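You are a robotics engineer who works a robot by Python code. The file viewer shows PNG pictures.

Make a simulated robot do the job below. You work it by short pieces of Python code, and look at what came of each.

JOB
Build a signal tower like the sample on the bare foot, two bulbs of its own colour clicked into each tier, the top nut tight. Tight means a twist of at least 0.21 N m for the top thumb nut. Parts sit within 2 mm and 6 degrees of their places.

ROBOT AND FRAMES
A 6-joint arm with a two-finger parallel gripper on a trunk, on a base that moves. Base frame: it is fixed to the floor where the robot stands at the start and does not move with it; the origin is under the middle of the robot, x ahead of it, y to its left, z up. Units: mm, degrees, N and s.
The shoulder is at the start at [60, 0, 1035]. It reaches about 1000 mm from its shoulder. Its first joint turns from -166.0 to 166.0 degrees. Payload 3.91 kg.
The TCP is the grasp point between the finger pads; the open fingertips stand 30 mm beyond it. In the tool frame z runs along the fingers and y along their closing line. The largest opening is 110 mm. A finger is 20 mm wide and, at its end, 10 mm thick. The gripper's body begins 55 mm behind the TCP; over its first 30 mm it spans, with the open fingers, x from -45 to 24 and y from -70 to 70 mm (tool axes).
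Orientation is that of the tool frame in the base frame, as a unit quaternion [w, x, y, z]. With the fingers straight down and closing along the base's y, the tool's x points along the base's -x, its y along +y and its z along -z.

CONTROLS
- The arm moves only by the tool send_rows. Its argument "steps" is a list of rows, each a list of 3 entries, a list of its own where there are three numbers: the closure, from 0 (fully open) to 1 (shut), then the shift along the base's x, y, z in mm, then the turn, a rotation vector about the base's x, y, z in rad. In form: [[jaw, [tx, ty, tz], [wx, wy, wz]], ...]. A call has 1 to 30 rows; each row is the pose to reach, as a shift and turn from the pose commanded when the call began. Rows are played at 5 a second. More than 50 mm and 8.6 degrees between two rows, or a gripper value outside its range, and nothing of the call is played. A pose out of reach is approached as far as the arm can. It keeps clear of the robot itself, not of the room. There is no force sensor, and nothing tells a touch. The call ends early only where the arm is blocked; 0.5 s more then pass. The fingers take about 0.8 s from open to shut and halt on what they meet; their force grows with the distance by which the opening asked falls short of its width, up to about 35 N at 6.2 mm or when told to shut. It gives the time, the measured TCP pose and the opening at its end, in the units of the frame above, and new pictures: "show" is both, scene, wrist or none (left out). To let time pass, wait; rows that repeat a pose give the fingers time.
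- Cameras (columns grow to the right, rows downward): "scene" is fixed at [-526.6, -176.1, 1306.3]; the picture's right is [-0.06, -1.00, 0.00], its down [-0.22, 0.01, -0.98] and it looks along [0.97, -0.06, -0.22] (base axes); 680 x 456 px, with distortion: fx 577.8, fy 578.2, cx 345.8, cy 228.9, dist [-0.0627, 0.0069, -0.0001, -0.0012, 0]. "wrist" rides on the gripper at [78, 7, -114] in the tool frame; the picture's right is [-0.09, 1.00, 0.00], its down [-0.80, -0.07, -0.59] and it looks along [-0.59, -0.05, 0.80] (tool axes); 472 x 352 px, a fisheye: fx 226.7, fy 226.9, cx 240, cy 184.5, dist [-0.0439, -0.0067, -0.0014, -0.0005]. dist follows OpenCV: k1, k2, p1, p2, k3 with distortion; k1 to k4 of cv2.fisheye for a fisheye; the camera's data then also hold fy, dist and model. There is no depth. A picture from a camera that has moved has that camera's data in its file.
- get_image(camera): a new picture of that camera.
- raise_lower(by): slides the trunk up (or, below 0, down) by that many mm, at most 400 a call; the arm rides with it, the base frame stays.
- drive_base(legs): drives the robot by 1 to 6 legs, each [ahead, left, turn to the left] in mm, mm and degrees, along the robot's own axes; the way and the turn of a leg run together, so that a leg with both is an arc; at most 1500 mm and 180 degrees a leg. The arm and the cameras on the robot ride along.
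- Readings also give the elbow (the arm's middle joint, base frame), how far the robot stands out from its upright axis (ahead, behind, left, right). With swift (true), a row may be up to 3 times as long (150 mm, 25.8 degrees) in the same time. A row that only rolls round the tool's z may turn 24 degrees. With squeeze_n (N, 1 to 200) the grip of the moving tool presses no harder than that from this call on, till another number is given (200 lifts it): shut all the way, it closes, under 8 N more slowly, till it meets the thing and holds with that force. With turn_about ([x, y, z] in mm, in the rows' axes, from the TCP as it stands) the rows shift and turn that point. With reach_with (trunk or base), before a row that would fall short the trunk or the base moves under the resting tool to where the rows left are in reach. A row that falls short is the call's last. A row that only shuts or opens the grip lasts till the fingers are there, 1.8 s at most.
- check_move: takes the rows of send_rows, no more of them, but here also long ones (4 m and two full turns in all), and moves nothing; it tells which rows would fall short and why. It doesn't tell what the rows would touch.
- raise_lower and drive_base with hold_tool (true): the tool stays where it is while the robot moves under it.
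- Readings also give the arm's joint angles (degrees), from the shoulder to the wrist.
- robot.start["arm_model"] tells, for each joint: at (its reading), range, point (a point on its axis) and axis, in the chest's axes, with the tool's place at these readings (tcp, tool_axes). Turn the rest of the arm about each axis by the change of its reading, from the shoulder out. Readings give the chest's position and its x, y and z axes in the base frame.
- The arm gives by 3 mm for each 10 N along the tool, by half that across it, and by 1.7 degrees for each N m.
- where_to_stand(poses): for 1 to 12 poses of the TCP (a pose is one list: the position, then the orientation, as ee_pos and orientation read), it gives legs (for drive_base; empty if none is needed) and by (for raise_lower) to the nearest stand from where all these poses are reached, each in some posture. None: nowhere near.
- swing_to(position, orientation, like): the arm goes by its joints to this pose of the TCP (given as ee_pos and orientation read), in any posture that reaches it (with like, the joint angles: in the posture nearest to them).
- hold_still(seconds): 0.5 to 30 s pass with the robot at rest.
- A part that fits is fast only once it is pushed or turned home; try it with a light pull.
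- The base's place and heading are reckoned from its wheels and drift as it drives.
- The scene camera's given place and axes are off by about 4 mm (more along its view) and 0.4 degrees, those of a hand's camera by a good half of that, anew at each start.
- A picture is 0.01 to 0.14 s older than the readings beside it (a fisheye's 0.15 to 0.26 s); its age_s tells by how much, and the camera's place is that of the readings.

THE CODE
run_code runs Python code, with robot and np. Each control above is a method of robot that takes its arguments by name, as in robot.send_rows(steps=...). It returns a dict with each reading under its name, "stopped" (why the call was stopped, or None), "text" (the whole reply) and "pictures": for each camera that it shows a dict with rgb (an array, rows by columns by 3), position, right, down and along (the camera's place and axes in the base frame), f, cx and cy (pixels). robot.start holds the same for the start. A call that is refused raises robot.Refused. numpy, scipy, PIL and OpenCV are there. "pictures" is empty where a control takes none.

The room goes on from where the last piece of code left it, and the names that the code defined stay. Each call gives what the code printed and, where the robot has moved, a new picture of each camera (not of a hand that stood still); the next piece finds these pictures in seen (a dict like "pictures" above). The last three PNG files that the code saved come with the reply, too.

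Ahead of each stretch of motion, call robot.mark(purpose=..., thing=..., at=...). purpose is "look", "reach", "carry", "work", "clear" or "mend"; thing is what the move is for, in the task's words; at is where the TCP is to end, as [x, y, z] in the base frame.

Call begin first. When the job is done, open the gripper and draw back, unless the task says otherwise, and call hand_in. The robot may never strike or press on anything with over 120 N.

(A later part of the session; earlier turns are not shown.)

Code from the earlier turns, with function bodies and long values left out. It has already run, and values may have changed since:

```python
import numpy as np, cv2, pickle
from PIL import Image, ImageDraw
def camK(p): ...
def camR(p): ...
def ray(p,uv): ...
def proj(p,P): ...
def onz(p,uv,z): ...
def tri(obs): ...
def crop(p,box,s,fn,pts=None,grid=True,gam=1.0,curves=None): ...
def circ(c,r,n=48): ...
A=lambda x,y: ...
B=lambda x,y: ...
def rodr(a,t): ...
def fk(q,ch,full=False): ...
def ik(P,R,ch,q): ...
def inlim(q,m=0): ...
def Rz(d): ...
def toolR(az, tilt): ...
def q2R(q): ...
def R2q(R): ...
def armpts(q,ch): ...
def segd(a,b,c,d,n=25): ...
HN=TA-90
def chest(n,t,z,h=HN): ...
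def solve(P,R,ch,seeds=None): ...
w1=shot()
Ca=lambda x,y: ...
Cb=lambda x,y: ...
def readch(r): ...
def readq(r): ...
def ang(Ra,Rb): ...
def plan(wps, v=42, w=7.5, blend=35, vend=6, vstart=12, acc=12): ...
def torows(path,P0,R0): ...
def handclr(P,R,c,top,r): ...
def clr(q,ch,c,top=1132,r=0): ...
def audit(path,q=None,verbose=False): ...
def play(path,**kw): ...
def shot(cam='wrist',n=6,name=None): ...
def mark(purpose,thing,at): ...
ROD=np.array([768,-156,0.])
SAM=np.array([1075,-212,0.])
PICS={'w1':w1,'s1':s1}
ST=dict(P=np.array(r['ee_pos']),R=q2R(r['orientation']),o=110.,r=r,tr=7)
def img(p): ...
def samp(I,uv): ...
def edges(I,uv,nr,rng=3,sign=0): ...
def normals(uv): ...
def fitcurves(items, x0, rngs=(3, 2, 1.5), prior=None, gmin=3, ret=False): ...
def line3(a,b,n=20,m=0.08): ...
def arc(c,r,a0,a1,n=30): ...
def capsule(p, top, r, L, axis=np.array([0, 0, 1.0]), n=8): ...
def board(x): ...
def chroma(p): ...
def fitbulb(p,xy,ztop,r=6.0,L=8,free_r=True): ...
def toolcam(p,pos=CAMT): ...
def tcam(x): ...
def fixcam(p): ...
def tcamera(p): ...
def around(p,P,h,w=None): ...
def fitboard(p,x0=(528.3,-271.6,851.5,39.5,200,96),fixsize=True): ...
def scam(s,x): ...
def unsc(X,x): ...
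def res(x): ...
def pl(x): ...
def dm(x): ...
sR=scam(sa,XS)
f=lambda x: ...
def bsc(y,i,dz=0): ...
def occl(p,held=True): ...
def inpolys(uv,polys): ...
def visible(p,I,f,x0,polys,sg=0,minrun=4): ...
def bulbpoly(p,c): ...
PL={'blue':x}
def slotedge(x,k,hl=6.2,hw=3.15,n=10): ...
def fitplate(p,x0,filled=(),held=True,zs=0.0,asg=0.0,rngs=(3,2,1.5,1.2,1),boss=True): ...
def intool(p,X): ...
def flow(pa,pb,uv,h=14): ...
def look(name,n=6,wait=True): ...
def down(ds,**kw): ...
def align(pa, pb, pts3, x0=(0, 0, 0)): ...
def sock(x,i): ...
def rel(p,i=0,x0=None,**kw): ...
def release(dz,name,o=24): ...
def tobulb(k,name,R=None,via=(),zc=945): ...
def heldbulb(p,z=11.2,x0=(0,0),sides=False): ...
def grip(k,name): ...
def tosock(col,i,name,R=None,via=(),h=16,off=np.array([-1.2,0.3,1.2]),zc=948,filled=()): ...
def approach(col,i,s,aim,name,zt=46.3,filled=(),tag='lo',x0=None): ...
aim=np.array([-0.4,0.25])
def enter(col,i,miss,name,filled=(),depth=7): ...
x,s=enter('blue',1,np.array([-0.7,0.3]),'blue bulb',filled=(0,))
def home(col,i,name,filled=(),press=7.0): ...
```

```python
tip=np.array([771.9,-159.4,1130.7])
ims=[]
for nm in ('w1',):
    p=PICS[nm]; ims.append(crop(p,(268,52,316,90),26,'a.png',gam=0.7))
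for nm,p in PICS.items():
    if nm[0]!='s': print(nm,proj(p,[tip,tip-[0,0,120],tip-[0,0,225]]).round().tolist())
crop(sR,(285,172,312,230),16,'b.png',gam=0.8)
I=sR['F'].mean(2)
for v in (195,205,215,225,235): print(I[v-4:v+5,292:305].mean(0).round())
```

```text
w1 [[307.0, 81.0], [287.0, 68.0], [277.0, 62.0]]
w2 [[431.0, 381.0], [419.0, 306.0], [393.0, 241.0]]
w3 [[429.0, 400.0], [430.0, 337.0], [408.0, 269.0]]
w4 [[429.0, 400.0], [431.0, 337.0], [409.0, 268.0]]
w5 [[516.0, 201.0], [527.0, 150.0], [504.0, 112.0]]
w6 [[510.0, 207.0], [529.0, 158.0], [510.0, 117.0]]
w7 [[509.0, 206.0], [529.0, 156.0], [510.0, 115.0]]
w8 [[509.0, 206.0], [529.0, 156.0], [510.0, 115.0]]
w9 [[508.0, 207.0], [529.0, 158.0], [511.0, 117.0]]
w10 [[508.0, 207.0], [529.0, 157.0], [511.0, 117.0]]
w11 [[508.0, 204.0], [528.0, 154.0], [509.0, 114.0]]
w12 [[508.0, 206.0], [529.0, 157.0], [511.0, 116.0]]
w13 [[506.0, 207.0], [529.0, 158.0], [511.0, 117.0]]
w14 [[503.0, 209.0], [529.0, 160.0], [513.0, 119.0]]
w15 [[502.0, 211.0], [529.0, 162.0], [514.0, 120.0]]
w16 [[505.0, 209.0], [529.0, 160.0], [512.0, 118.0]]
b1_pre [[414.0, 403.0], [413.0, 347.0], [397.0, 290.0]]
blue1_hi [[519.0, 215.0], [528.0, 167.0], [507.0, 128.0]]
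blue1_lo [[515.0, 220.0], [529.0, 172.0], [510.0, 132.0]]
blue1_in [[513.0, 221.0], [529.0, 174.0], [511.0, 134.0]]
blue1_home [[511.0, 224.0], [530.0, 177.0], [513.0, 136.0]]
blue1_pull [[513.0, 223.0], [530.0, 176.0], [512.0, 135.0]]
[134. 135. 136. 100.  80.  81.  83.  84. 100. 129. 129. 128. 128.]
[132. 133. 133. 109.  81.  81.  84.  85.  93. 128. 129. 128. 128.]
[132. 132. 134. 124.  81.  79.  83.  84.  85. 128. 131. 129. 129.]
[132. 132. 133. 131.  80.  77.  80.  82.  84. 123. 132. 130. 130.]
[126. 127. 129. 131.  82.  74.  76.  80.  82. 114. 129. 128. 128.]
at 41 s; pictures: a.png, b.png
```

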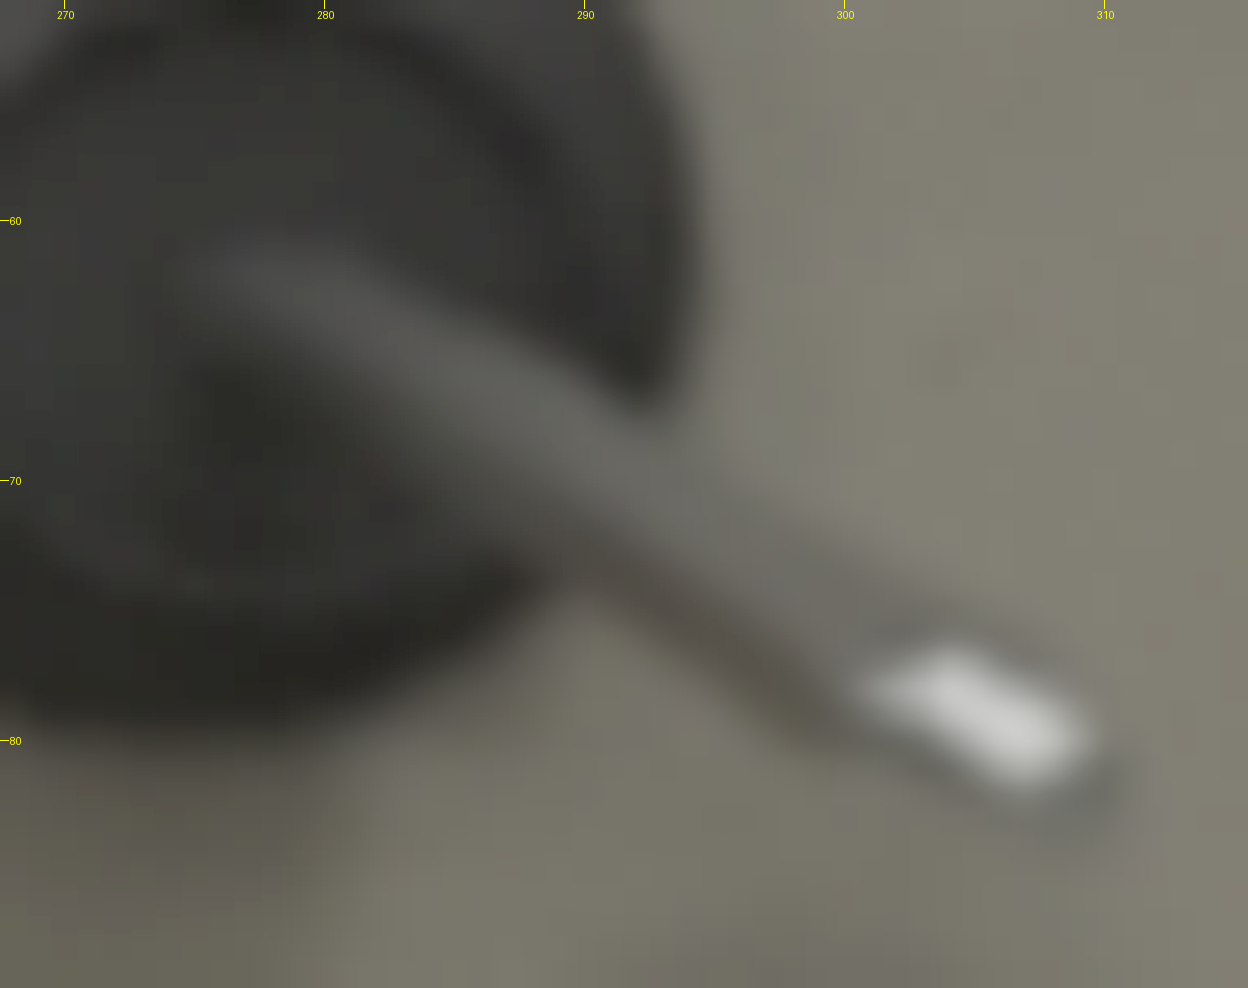

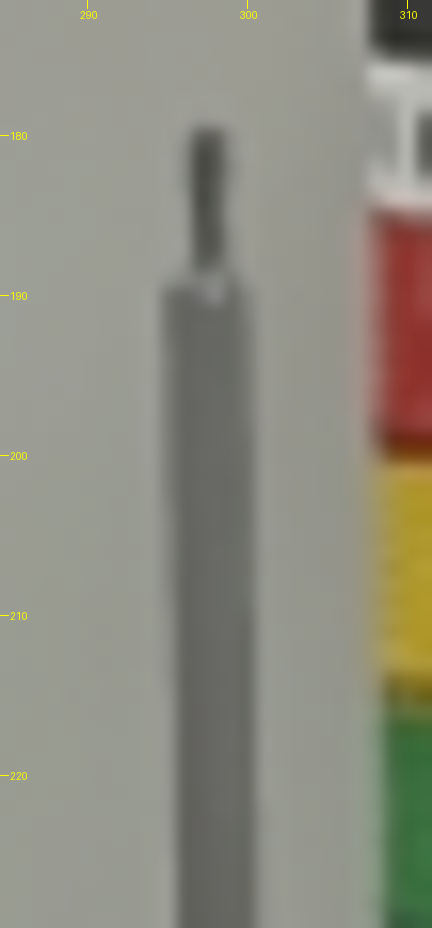

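```python
I=img(w1).mean(2)
c=np.array([771.5,-159.0]); vd=(c-w1['position'][:2]); vd/=np.linalg.norm(vd); lat=np.array([-vd[1],vd[0]]); print(np.degrees(np.arctan2(vd[1],vd[0])))
ss=np.arange(-10,10.1,1)
for zr in ((1070,1090),(1040,1065),(960,1000)):
    prof=np.mean([samp(I,proj(w1,np.c_[c+ss[:,None]*lat,np.full(len(ss),z)])) for z in np.linspace(*zr,10)],0); print(zr,prof.round())
print(onz(w1,[(300.5,78),(304,75.8),(298.7,80.3)],1110))
ch=readch(ST['r'])
W2={'blue':(664.5,-565.5),'green':(888.2,-375.1),'red':(974.4,-88.4),'yellow':(990.8,95.9),'buz':(743.6,-494.6)}
SL={'blue':86,'green':73,'red':135.3,'yellow':78.2,'buz':33}
def tiltpose(c,az,tilt=50,g=20):
    R=toolR(az,tilt); return np.array(c,float)-R[:,2]*g,R
for k in W2:
    turn=(39.5-SL[k]+90)%180-90; print('---',k,'turn',turn)
    for da in (-110,-90,-70,-50,-35,-20,0,20,35,50,70,90,110):
        P,R=tiltpose([*W2[k],848],HN+da); so=solve(P,R,ch)
        so=[q for q in so if q[4]>0]
        print(da,[(q.round().astype(int).tolist(),clr(q,ch,ROD,r=7),clr(q,ch,SAM,r=28)) for q in so],handclr(P,R,ROD,1132,7),handclr(P,R,SAM,1132,28))
```

```text
7.4836930262903865
(1070, 1090) [81. 79. 74. 64. 55. 50. 52. 57. 65. 71. 73. 73. 74. 77. 83. 88. 90. 90. 91. 91. 91.]
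(1040, 1065) [65. 62. 58. 52. 47. 45. 47. 52. 59. 66. 70. 71. 71. 71. 71. 71. 72. 73. 75. 77. 79.]
(960, 1000) [24. 24. 26. 28. 31. 35. 38. 43. 48. 52. 55. 57. 56. 53. 47. 39. 32. 28. 26. 26. 27.]
[[ 769.85 -161.81 1110.  ]
 [ 771.46 -156.6  1110.  ]
 [ 769.98 -165.67 1110.  ]]
--- blue turn -46.5
-110 [([7, 88, 33, -50, 79, -59], 38, 250)] 292 312
-90 [([8, 79, 55, -63, 58, -57], 52, 259)] 247 296
-70 [([12, 74, 70, -86, 40, -50], 81, 303)] 208 311
-50 [([20, 71, 78, -123, 26, -35], 136, 351)] 199 351
-35 [([27, 69, 77, -161, 17, -14], 187, 391)] 214 389
-20 [([29, 67, 67, 119, 8, 54], 208, 436)] 245 405
0 [([30, 68, 62, 81, 23, 78], 219, 468)] 291 433
20 [([33, 72, 54, 67, 42, 78], 224, 491)] 314 466
35 [([34, 75, 45, 60, 57, 77], 222, 498)] 337 490
50 [([35, 80, 33, 54, 72, 74], 216, 494)] 361 513
70 [([34, 90, 11, 48, 94, 72], 203, 482)] 394 538
90 [] 423 544
110 [] 446 539
--- green turn -33.5
-110 [([-16, 88, 31, -39, 95, -46], 19, -27)] 186 33
-90 [([-18, 80, 51, -49, 75, -48], 35, -15)] 153 3
-70 [([-17, 74, 69, -66, 57, -46], 30, 30)] 125 30
-50 [([-13, 70, 82, -92, 43, -37], -5, 85)] 105 86
-35 [([-7, 68, 88, -118, 35, -28], -49, 130)] 62 98
-20 [([0, 66, 90, -148, 28, -16], -9, 174)] 31 117
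0 [([8, 65, 85, 161, 20, 13], 36, 227)] 36 148
20 [([9, 64, 76, 105, 23, 54], 67, 273)] 85 181
35 [([11, 66, 71, 84, 34, 64], 80, 285)] 114 204
50 [([12, 68, 64, 70, 46, 66], 92, 297)] 130 225
70 [([12, 73, 52, 58, 64, 65], 95, 302)] 159 248
90 [([11, 79, 38, 49, 82, 62], 81, 292)] 191 251
110 [([9, 86, 20, 42, 100, 58], 54, 269)] 223 246
--- red turn 84.19999999999999
-110 [([-41, 81, 46, -23, 98, -23], 188, 121)] 241 41
-90 [([-45, 76, 59, -34, 85, -30], 214, 164)] 235 74
-70 [([-47, 72, 73, -47, 71, -33], 233, 201)] 215 105
-50 [([-47, 68, 87, -66, 57, -30], 234, 229)] 187 133
-35 [([-44, 66, 96, -86, 49, -23], 211, 245)] 163 150
-20 [([-39, 64, 103, -112, 44, -15], 174, 254)] 138 162
0 [([-29, 63, 108, -147, 42, -7], 111, 259)] 107 162
20 [] 83 157
35 [([-14, 61, 101, 149, 34, 12], 2, 218)] 66 147
50 [([-11, 61, 94, 119, 33, 29], -13, 184)] 22 129
70 [([-11, 62, 86, 88, 41, 45], -16, 144)] -6 101
90 [([-11, 64, 76, 68, 54, 50], -1, 104)] 35 69
110 [([-12, 68, 66, 54, 68, 50], 17, 59)] 79 36
--- yellow turn -38.7
-110 [([-57, 80, 46, -11, 103, -11], 266, 303)] 347 225
-90 [([-61, 77, 55, -22, 94, -21], 286, 349)] 360 258
-70 [([-65, 74, 67, -34, 81, -27], 302, 385)] 358 288
-50 [([-67, 70, 80, -48, 68, -29], 312, 408)] 343 313
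-35 [([-68, 67, 90, -62, 58, -27], 314, 417)] 322 322
-20 [([-65, 65, 99, -82, 50, -20], 309, 418)] 300 321
0 [([-58, 63, 108, -116, 46, -10], 290, 398)] 267 313
20 [([-48, 62, 112, -150, 45, -4], 228, 355)] 235 287
35 [] 215 265
50 [([-33, 61, 107, 159, 39, 5], 139, 273)] 200 241
70 [([-29, 60, 99, 121, 36, 23], 112, 212)] 149 208
90 [([-29, 61, 90, 90, 43, 39], 111, 163)] 115 179
110 [([-29, 63, 81, 69, 54, 46], 119, 122)] 119 158
--- buz turn 6.5
-110 [([-1, 85, 39, -46, 82, -52], -20, 153)] 221 207
-90 [([-1, 78, 58, -60, 63, -51], -13, 158)] 199 190
-70 [([2, 73, 74, -82, 46, -45], 5, 207)] 146 207
-50 [([9, 69, 84, -115, 33, -33], 55, 250)] 117 250
-35 [([16, 67, 86, -146, 26, -19], 105, 292)] 120 284
-20 [] 144 300
0 [([23, 65, 72, 105, 19, 58], 169, 396)] 196 329
20 [([25, 67, 66, 79, 34, 70], 186, 427)] 220 362
35 [([27, 70, 58, 67, 47, 71], 195, 439)] 241 386
50 [([27, 74, 49, 59, 61, 70], 193, 445)] 264 408
70 [([27, 80, 34, 50, 80, 67], 175, 440)] 297 433
90 [([25, 89, 14, 45, 101, 63], 153, 418)] 328 438
110 [] 353 433
at 41 s; pictures: none, as the robot has not moved
```

```python
PL['blue']=np.array([665.3,-565.3,853.2,-4.1])
PL['green']=np.array([888.4,-375.2,853.2,-17.0]); PL['red']=np.array([974.6,-88.3,853.2,45.3]); PL['yellow']=np.array([990.8,96.0,853.2,-11.8])
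OFFB=np.array([-1.0,1.2,1.5])
release(4.4,'blue bulb')
xb=tobulb('g2','green bulb')
p=PICS['g2_pre']; x,rms,c=heldbulb(p,z=p['Pm'][2]-877,sides=True); print(x,rms); crop(p,(190,110,300,200),8,'a.png',gam=0.7,curves=[c])
```

```text
t 42.3 cmd [ 649.04 -562.87  887.4 ] err [-0.84 -1.53  0.2 ] rot [0.36 0.04 0.18] open 23.7 q [ 20.2  75.2  35.3   0.   69.6 -45.5] chz 1109.5 
rows 13 ok True min clear arm/hand rod 151 241 sample 380 437 qend [ 29.  52.  93.  -0.  35. -54.] max dq [ 2.  5. 11.  0.  6.  2.]
t 45.5 cmd [ 488.37 -339.92  886.3 ] err [-2.67 -0.18 -1.4 ] rot [ 0.09 -0.14  0.18] open 25.9 q [ 29.6  52.   92.8   0.1  35.1 -55. ] chz 1109.2 
g2_pre off [-2.48 -0.8  -1.2 ]
bulb in tool [-1.33  1.62] 0.21432048824812713
[-1.37  1.65] 0.2403165264947221
at 46 s; pictures: scene, wrist, a.png
```

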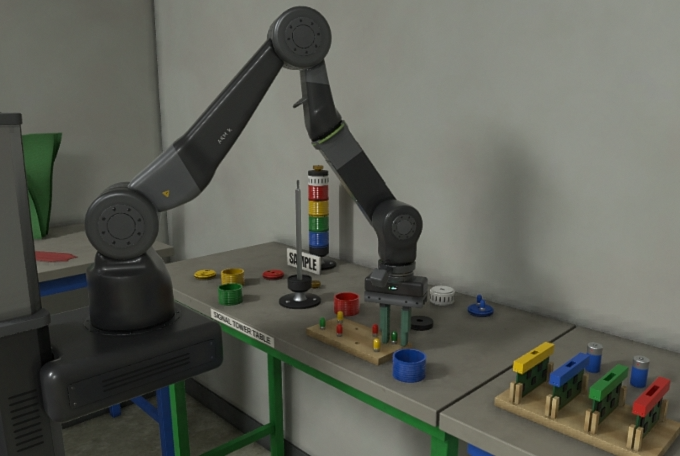

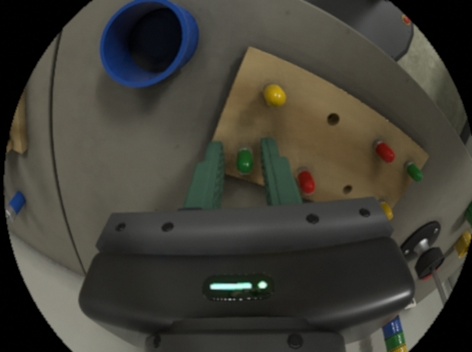

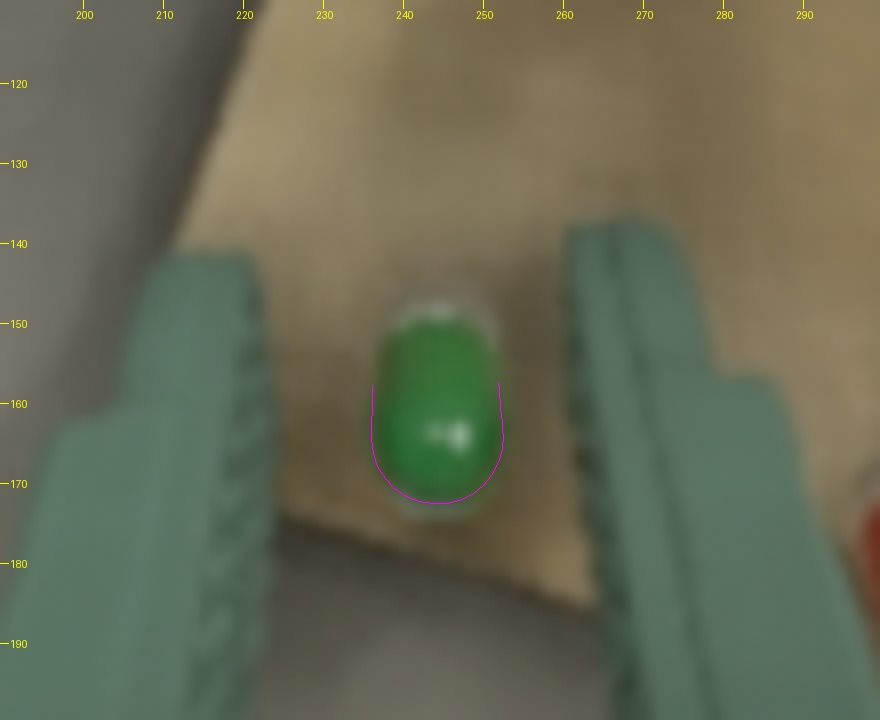

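```python
def ztop(p):
    # bulb apex in the tool frame, from the reading and from the board's size
    z1=p['Pm'][2]-877
    try:
        bx,rms=fitboard(p,x0=(529.5,-271.8,852.2,39.5,200,96)); z2=p['Pm'][2]-(bx[2]+24.7)
        if rms>0.3 or abs(z2-z1)>2.5: z2=z1
    except Exception as e: z2=z1
    print('apex z in tool',round(z1,2),round(z2,2)); return 0.5*(z1+z2)
def grip(k,name):
    p=PICS[k+'_pre']; z=ztop(p); x,rms,c=heldbulb(p,z=z,sides=True); print('bulb in tool',x,rms); assert rms<0.45
    P=ST['P']+ST['R']@[x[0],x[1],z-11]; mark('reach',name,P)
    play([(P,ST['R'],21),(P,ST['R'],0)],squeeze_n=25); assert 9.5<ST['r']['opening']<12.5
    p=look(k+'_grip',wait=False); ST['zb']=0.5*(ztop(p)+11)
grip('g2','green bulb')
p=tosock('green',0,'green bulb',h=16)
x,s,cs=rel(p,0,PL['green'],zs=0.7); hb=heldbulb(p,z=ST['zb']); print(hb[:2],ST['zb'])
crop(p,(190,80,290,180),11,'a.png',gam=0.7,curves=cs+[hb[2]])
```

```text
apex z in tool 8.1 7.39
bulb in tool [-1.13  1.66] 0.24922600907936157
t 48.0 cmd [ 490.1  -338.89  889.55] err [-2.3   0.79 -0.15] rot [ 0.2  -0.16  0.18] open 11.1 q [ 29.4  51.4  93.    0.1  35.6 -54.8] chz 1109.2 
g2_grip off [-2.38  0.77 -0.05]
apex z in tool 12.5 11.39
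rows 16 ok True min clear arm/hand rod 44 122 sample 98 123 qend [ -6.  67.  49.  -0.  64. -19.] max dq [4. 3. 6. 0. 3. 4.]
t 51.7 cmd [ 905.21 -380.27  912.  ] err [-0.41 -1.33  2.7 ] rot [ 0.09 -0.14  0.18] open 11.1 q [ -5.7  66.9  49.1   0.1  63.9 -19.6] chz 1109.9 
green0_hi off [-0.92 -0.88  2.64]
plate [ 890.63 -377.03  853.05  -17.78] 0.36 socket in tool [-2.07 -0.14 61.59]
(array([-0.34,  0.02]), 0.2187266091010611) 11.473853476911046
at 52 s; pictures: scene, wrist, a.png
```

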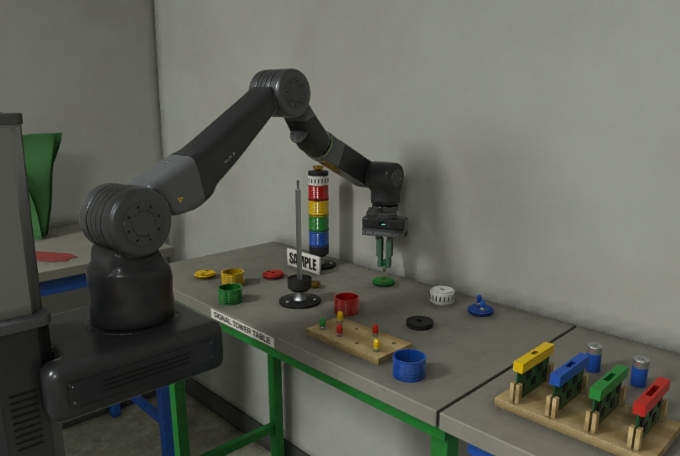

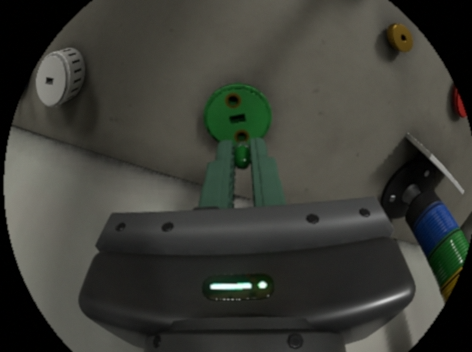

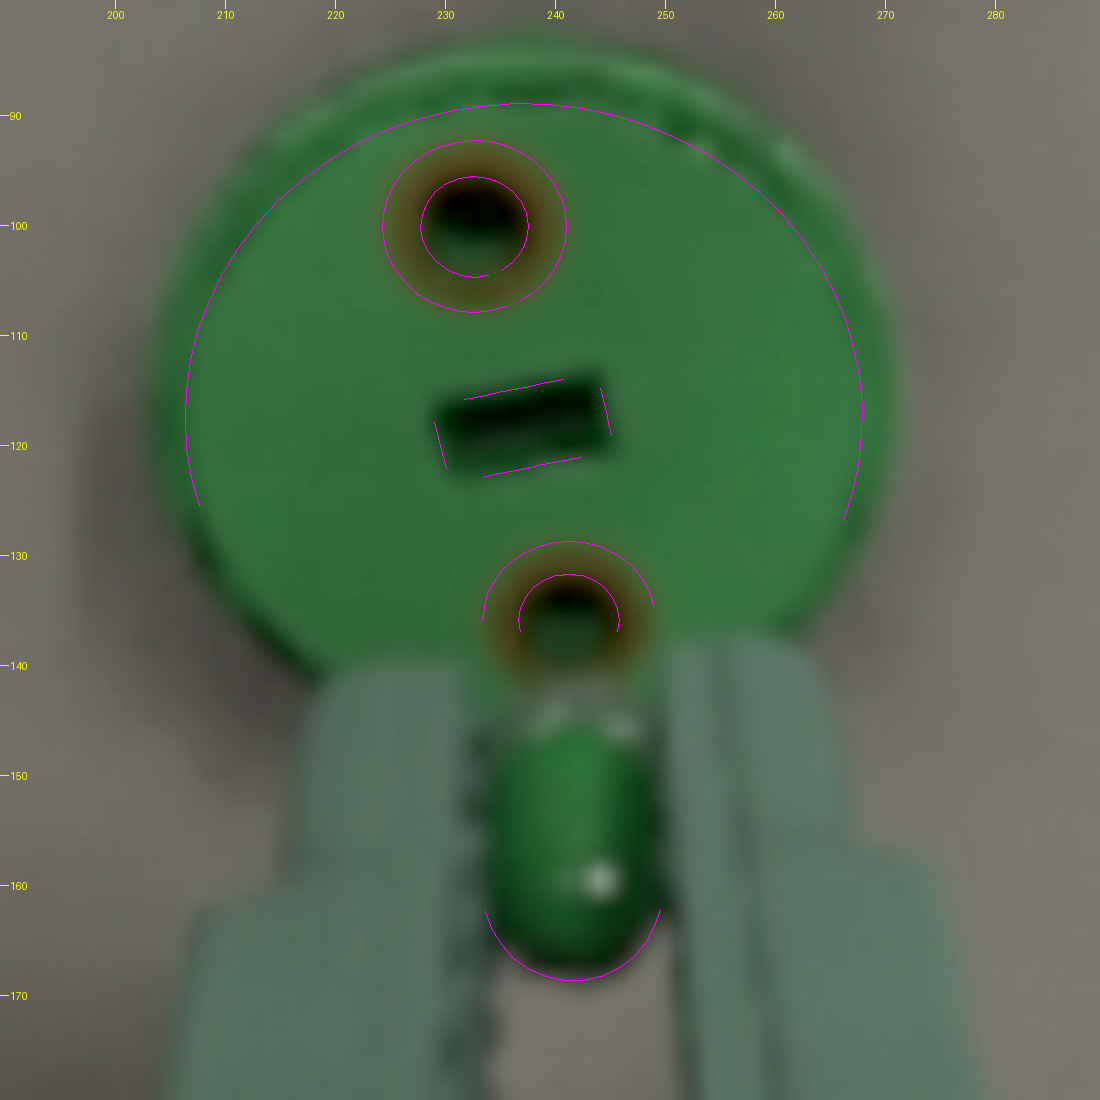

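```python
PL['green']=np.r_[x[:2],853.2,x[3]]
aim=hb[0]+[-0.3,0.22]
x,s=approach('green',0,s,aim,'green bulb',zt=ST['zb']+35)
```

```text
t 53.3 cmd [ 906.34 -381.22  896.89] err [-0.14  0.82 -0.09] rot [ 0.09 -0.14  0.18] open 11.1 q [ -5.9  68.4  48.9   0.1  62.6 -19.5] chz 1109.8 
green0_lo off [0.53 0.8  0.53]
plate [ 891.47 -376.19  851.5   -15.7 ] 0.46 socket in tool [-0.33 -0.12 45.92]
held (array([-0.22, -0.07]), 0.1793116987367433) miss [ 0.31 -0.36]
at 54 s; pictures: scene, wrist, a.png
```

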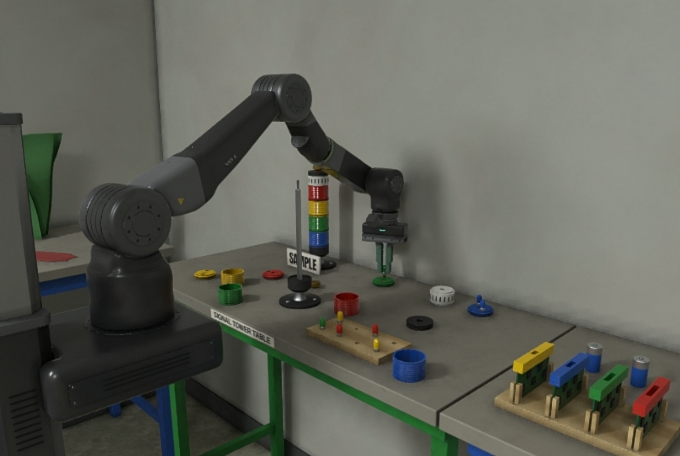

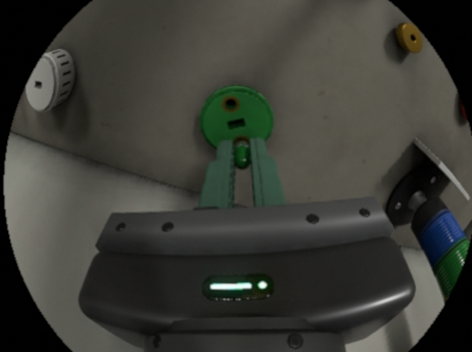

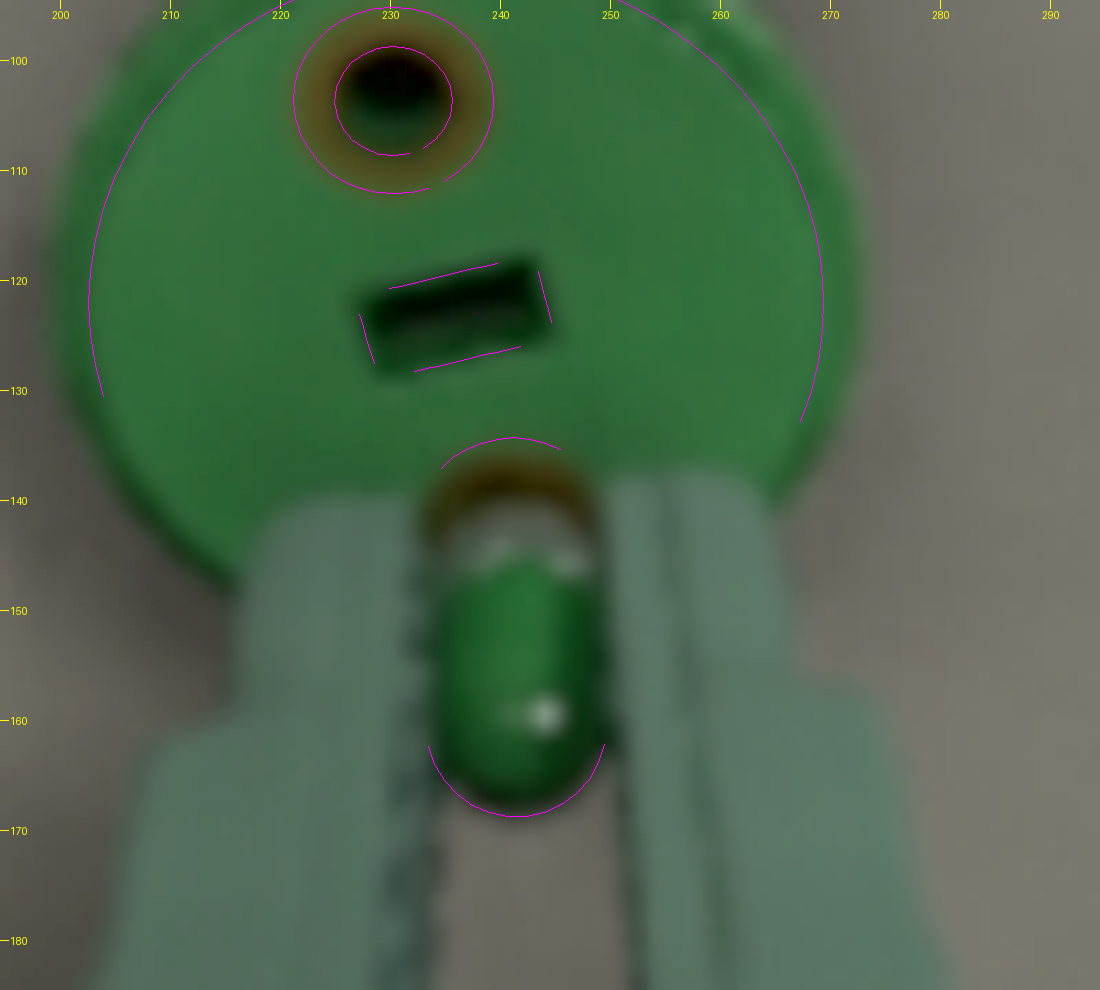

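```python
PL['green']=np.array([891.3,-376.4,853.0,-16.8])
x,s=enter('green',0,np.array([0.2,-0.6]),'green bulb')
```

```text
t 54.9 cmd [ 905.91 -381.68  889.89] err [-0.11  0.88  4.61] rot [ 0.2  -0.16  0.18] open 11.1 q [ -5.7  68.8  48.8   0.2  62.3 -19.7] chz 1109.9 
green0_in off [0.11 0.26 4.57]
TCP above plate top 41.456611684123004
plate [ 891.17 -376.92  852.61  -15.77] 0.34 socket in tool [-0.73  0.27 41.85]
held (array([-0.23, -0.03]), 0.15293200139048815)
at 55 s; pictures: scene, wrist, a.png
```

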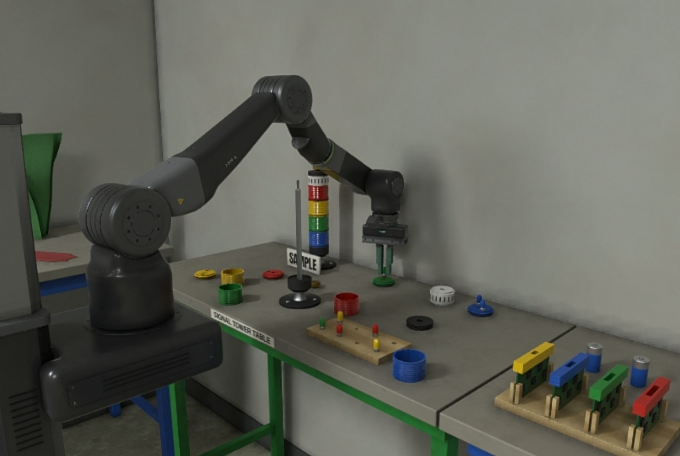

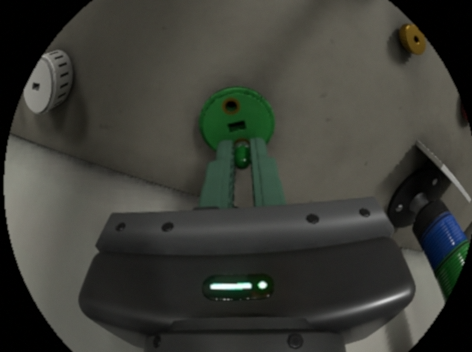

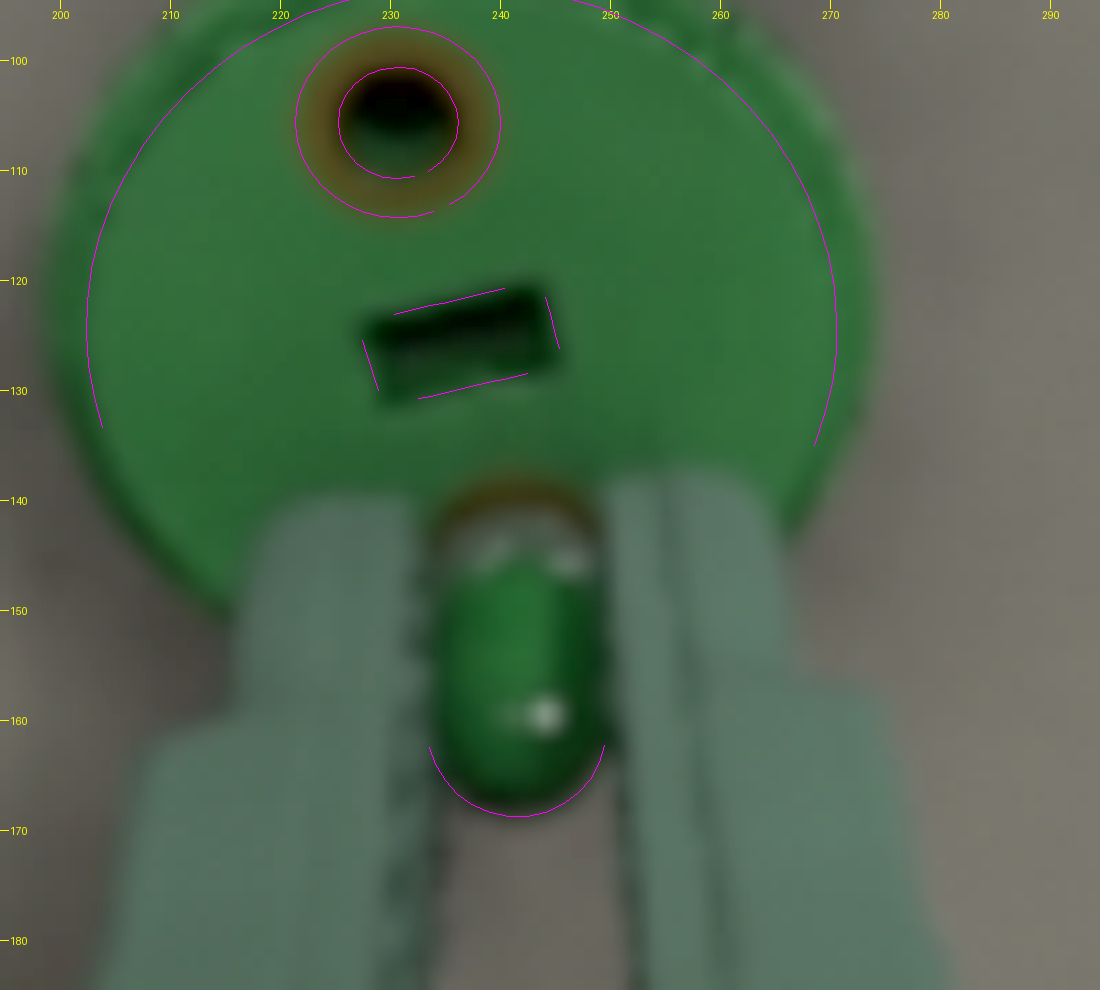

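```python
pa,pb=home('green',0,'green bulb')
for p in (pa,pb): x,s,cs=rel(p,0,PL['green'],asg=0.5)
```

```text
t 56.5 cmd [ 905.91 -381.68  880.47] err [0.29 0.18 8.73] rot [ 0.17 -0.27  0.18] open 11.1 q [ -5.6  69.4  48.6   0.3  61.8 -19.8] chz 1110.3 
green0_home off [-0.1   0.1   7.89]
TCP above plate top 35.36490509371697 expected 35.67385347691105
t 58.1 cmd [ 905.91 -381.68  891.27] err [-1.81 -1.42  0.13] rot [0.14 0.09 0.04] open 11.1 q [ -5.6  68.9  48.9   0.1  62.2 -19.7] chz 1109.9 
green0_pull off [-1.13 -0.98  0.26]
rise 3.169517940402102
plate flow in hand picture [0.65 0.41] held [-0.27 -0.02] [-0.27 -0.16]
plate flow in scene [ 1.5  -0.63]
plate [ 891.09 -377.05  851.72  -15.58] 0.3 socket in tool [-0.77  0.4  36.64]
plate [ 889.84 -378.11  854.81  -15.79] 0.29 socket in tool [-0.7   0.32 36.73]
at 59 s; pictures: scene, wrist, a.png, b.png
```

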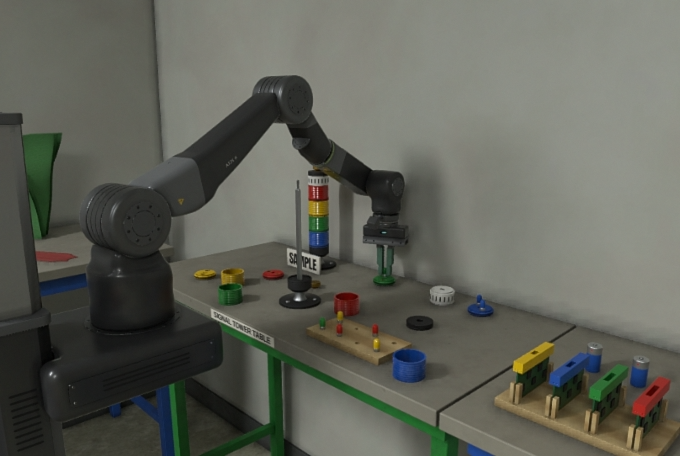

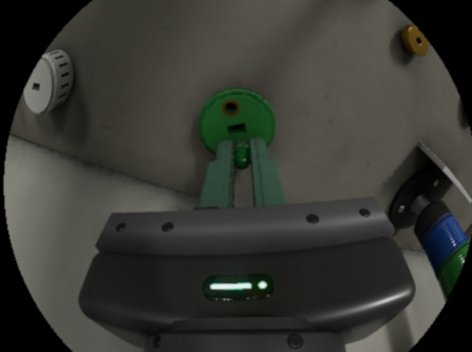

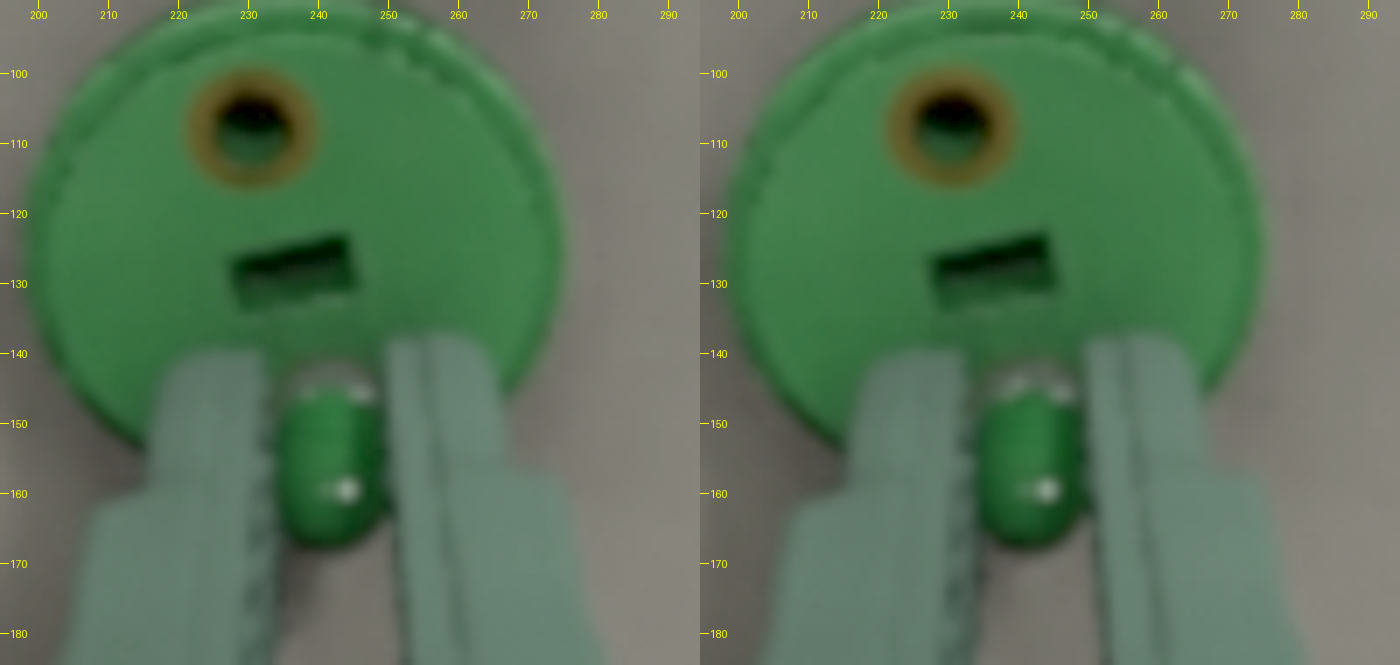

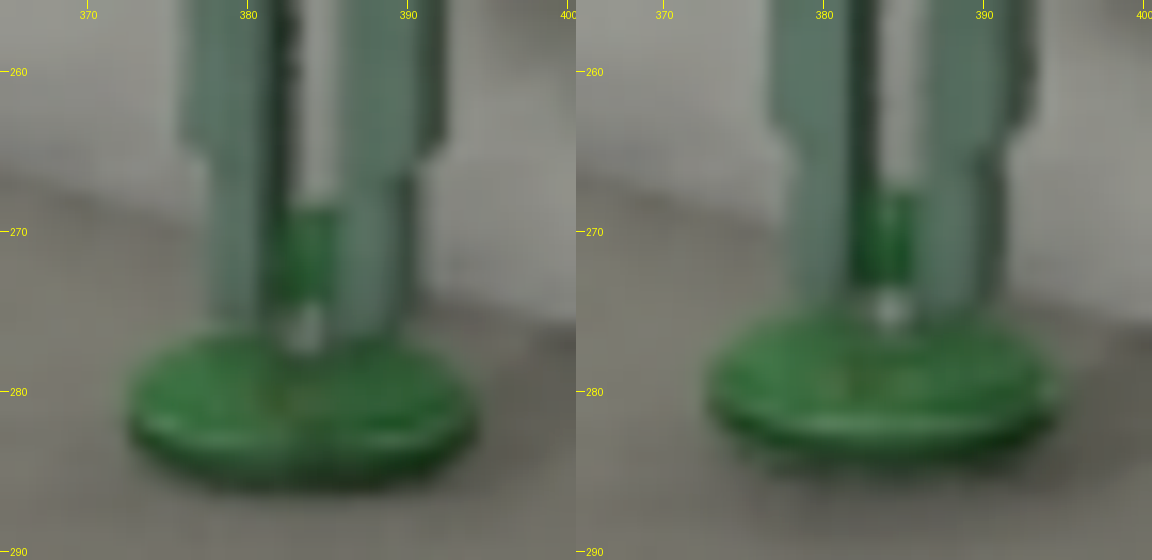

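```python
PL['green']=np.array([890.0,-378.0,852.8,-15.8])
OFFB=np.array([-1.6,0.3,0.7])
release(3.8,'green bulb')
xb=tobulb('g1','green bulb',via=[((720,-335,955),None,None)])
```

```text
t 59.4 cmd [ 905.91 -381.68  887.47] err [0.79 0.18 1.53] rot [0.14 0.09 0.18] open 24.0 q [ -5.7  69.2  48.9   0.1  61.9 -19.6] chz 1109.9 
rows 16 ok True min clear arm/hand rod 40 71 sample 98 124 qend [ 12.  46. 113.   0.  21. -38.] max dq [2. 4. 8. 0. 4. 2.]
t 63.1 cmd [ 572.83 -204.98  887.1 ] err [-1.43 -0.02  1.  ] rot [0.05 0.22 0.18] open 25.4 q [ 12.2  45.2 113.5  -0.2  21.3 -37.4] chz 1110.2 
g1_pre off [-1.34  0.06  1.15]
bulb in tool [1.39 0.08] 0.3035406125970478
at 64 s; pictures: scene, wrist, a.png
```

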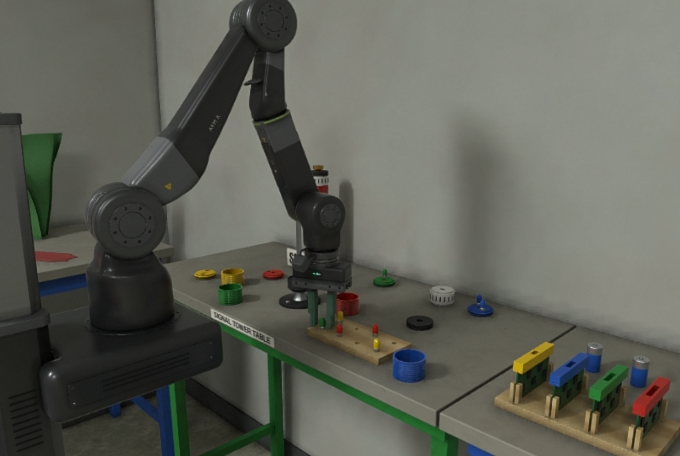

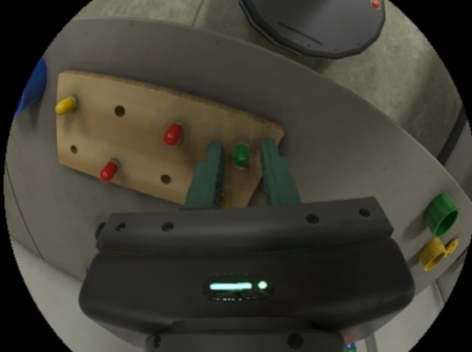

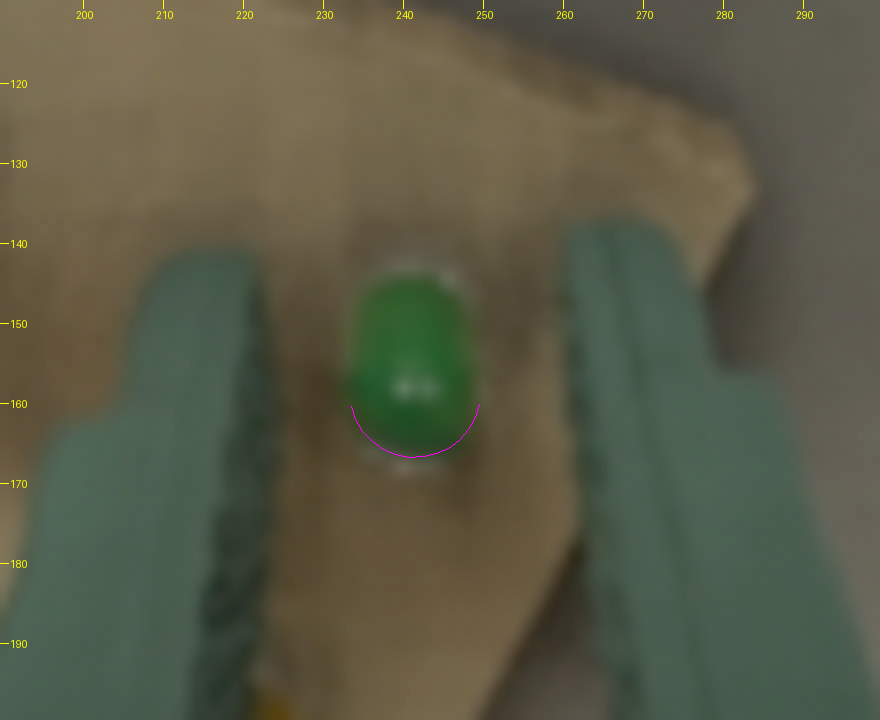

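```python
grip('g1','green bulb')
p=tosock('green',1,'green bulb',h=14,via=[((715,-335,952),None,None)],off=np.array([-0.6,-0.4,1.5]))
x,s,cs=rel(p,1,PL['green'],filled=(0,),asg=1,zs=1); hb=heldbulb(p,z=ST['zb']); print(hb[:2],ST['zb'])
crop(p,(195,100,295,190),11,'a.png',gam=0.7,curves=cs+[hb[2]])
```

```text
apex z in tool 11.25 11.59
bulb in tool [ 1.25 -0.1 ] 0.41002156111026355
t 64.5 cmd [ 571.66 -204.54  886.68] err [0.04 0.14 1.72] rot [0.25 0.06 0.18] open 10.8 q [ 12.3  45.3 113.4  -0.1  21.5 -37.6] chz 1110.1 
g1_grip off [ 0.09 -1.01  1.64]
apex z in tool 11.32 11.32
rows 15 ok True min clear arm/hand rod 46 74 sample 116 142 qend [ -4.  65.  55.  -0.  60. -21.] max dq [3. 4. 7. 0. 5. 3.]
t 68.0 cmd [ 874.9  -373.16  909.3 ] err [1.1  0.46 1.4 ] rot [0.27 0.17 0.18] open 10.8 q [ -4.4  64.4  55.6   0.1  60.2 -20.9] chz 1109.4 
green1_hi off [0.16 0.69 1.57]
plate [ 890.1  -377.34  852.83  -15.33] 0.29 socket in tool [ 0.14 -0.91 58.04]
(array([ 0.26, -0.05]), 0.3403571810724231) 11.161157136281872
at 68 s; pictures: scene, wrist, a.png
```

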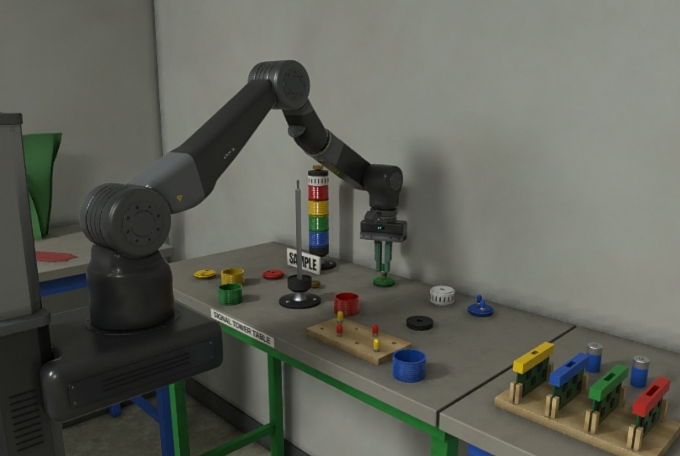

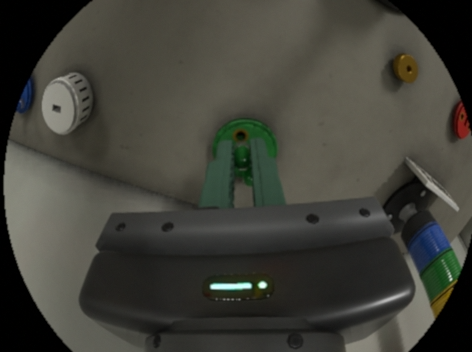

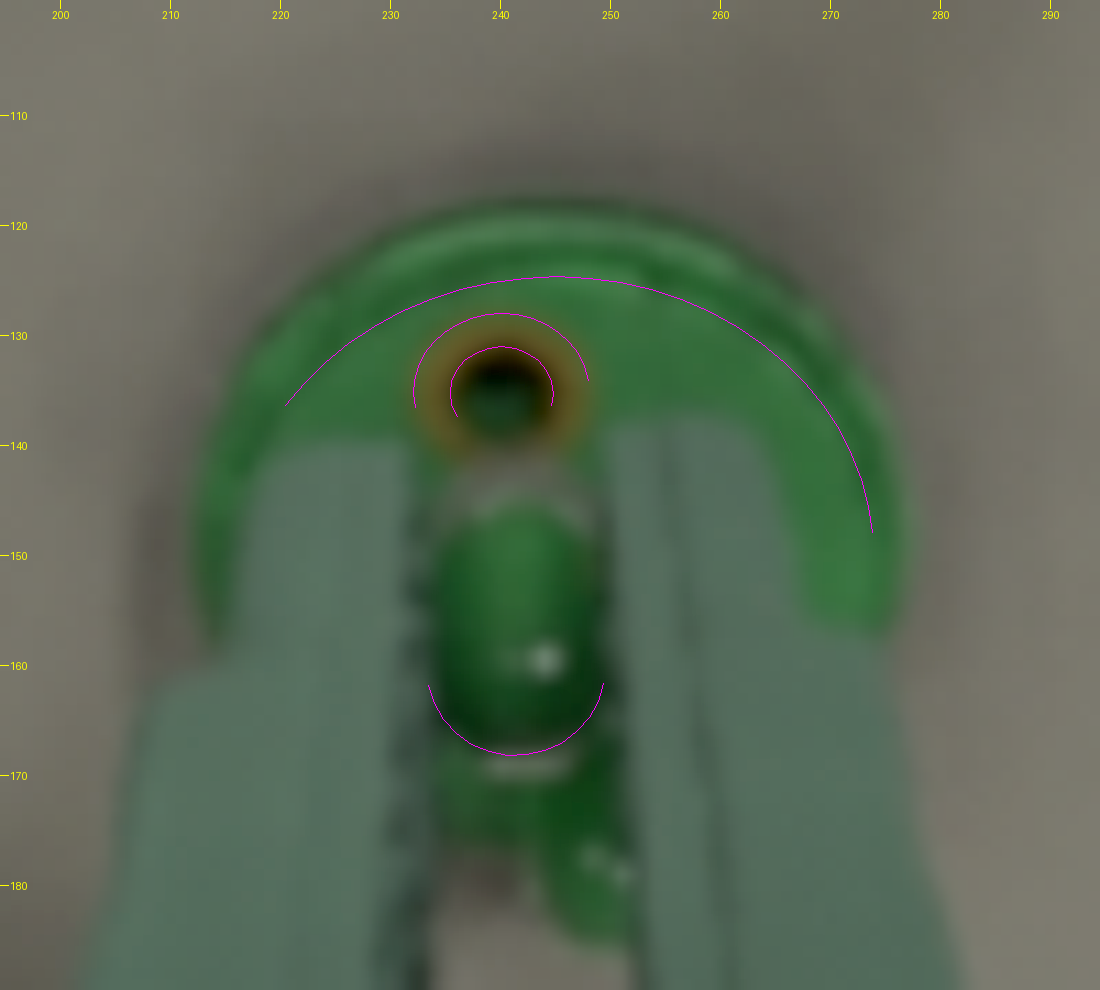

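```python
PL['green']=np.r_[x[:2],852.8,-15.6]
aim=np.array([-0.5,0.22])
x,s=approach('green',1,s,aim,'green bulb',zt=ST['zb']+35,filled=(0,))
```

```text
t 69.4 cmd [ 873.84 -373.91  897.42] err [ 1.06 -0.89  0.38] rot [0.25 0.06 0.18] open 10.8 q [ -4.2  65.5  55.7   0.1  59.  -21.1] chz 1109.3 
green1_lo off [ 0.79 -0.33  0.91]
plate [ 891.01 -377.62  852.8   -15.61] 0.3 socket in tool [-0.36  1.12 45.54]
held (array([ 0.39, -0.38]), 0.2984569301332781) miss [0.14 0.9 ]
at 70 s; pictures: scene, wrist, a.png
```

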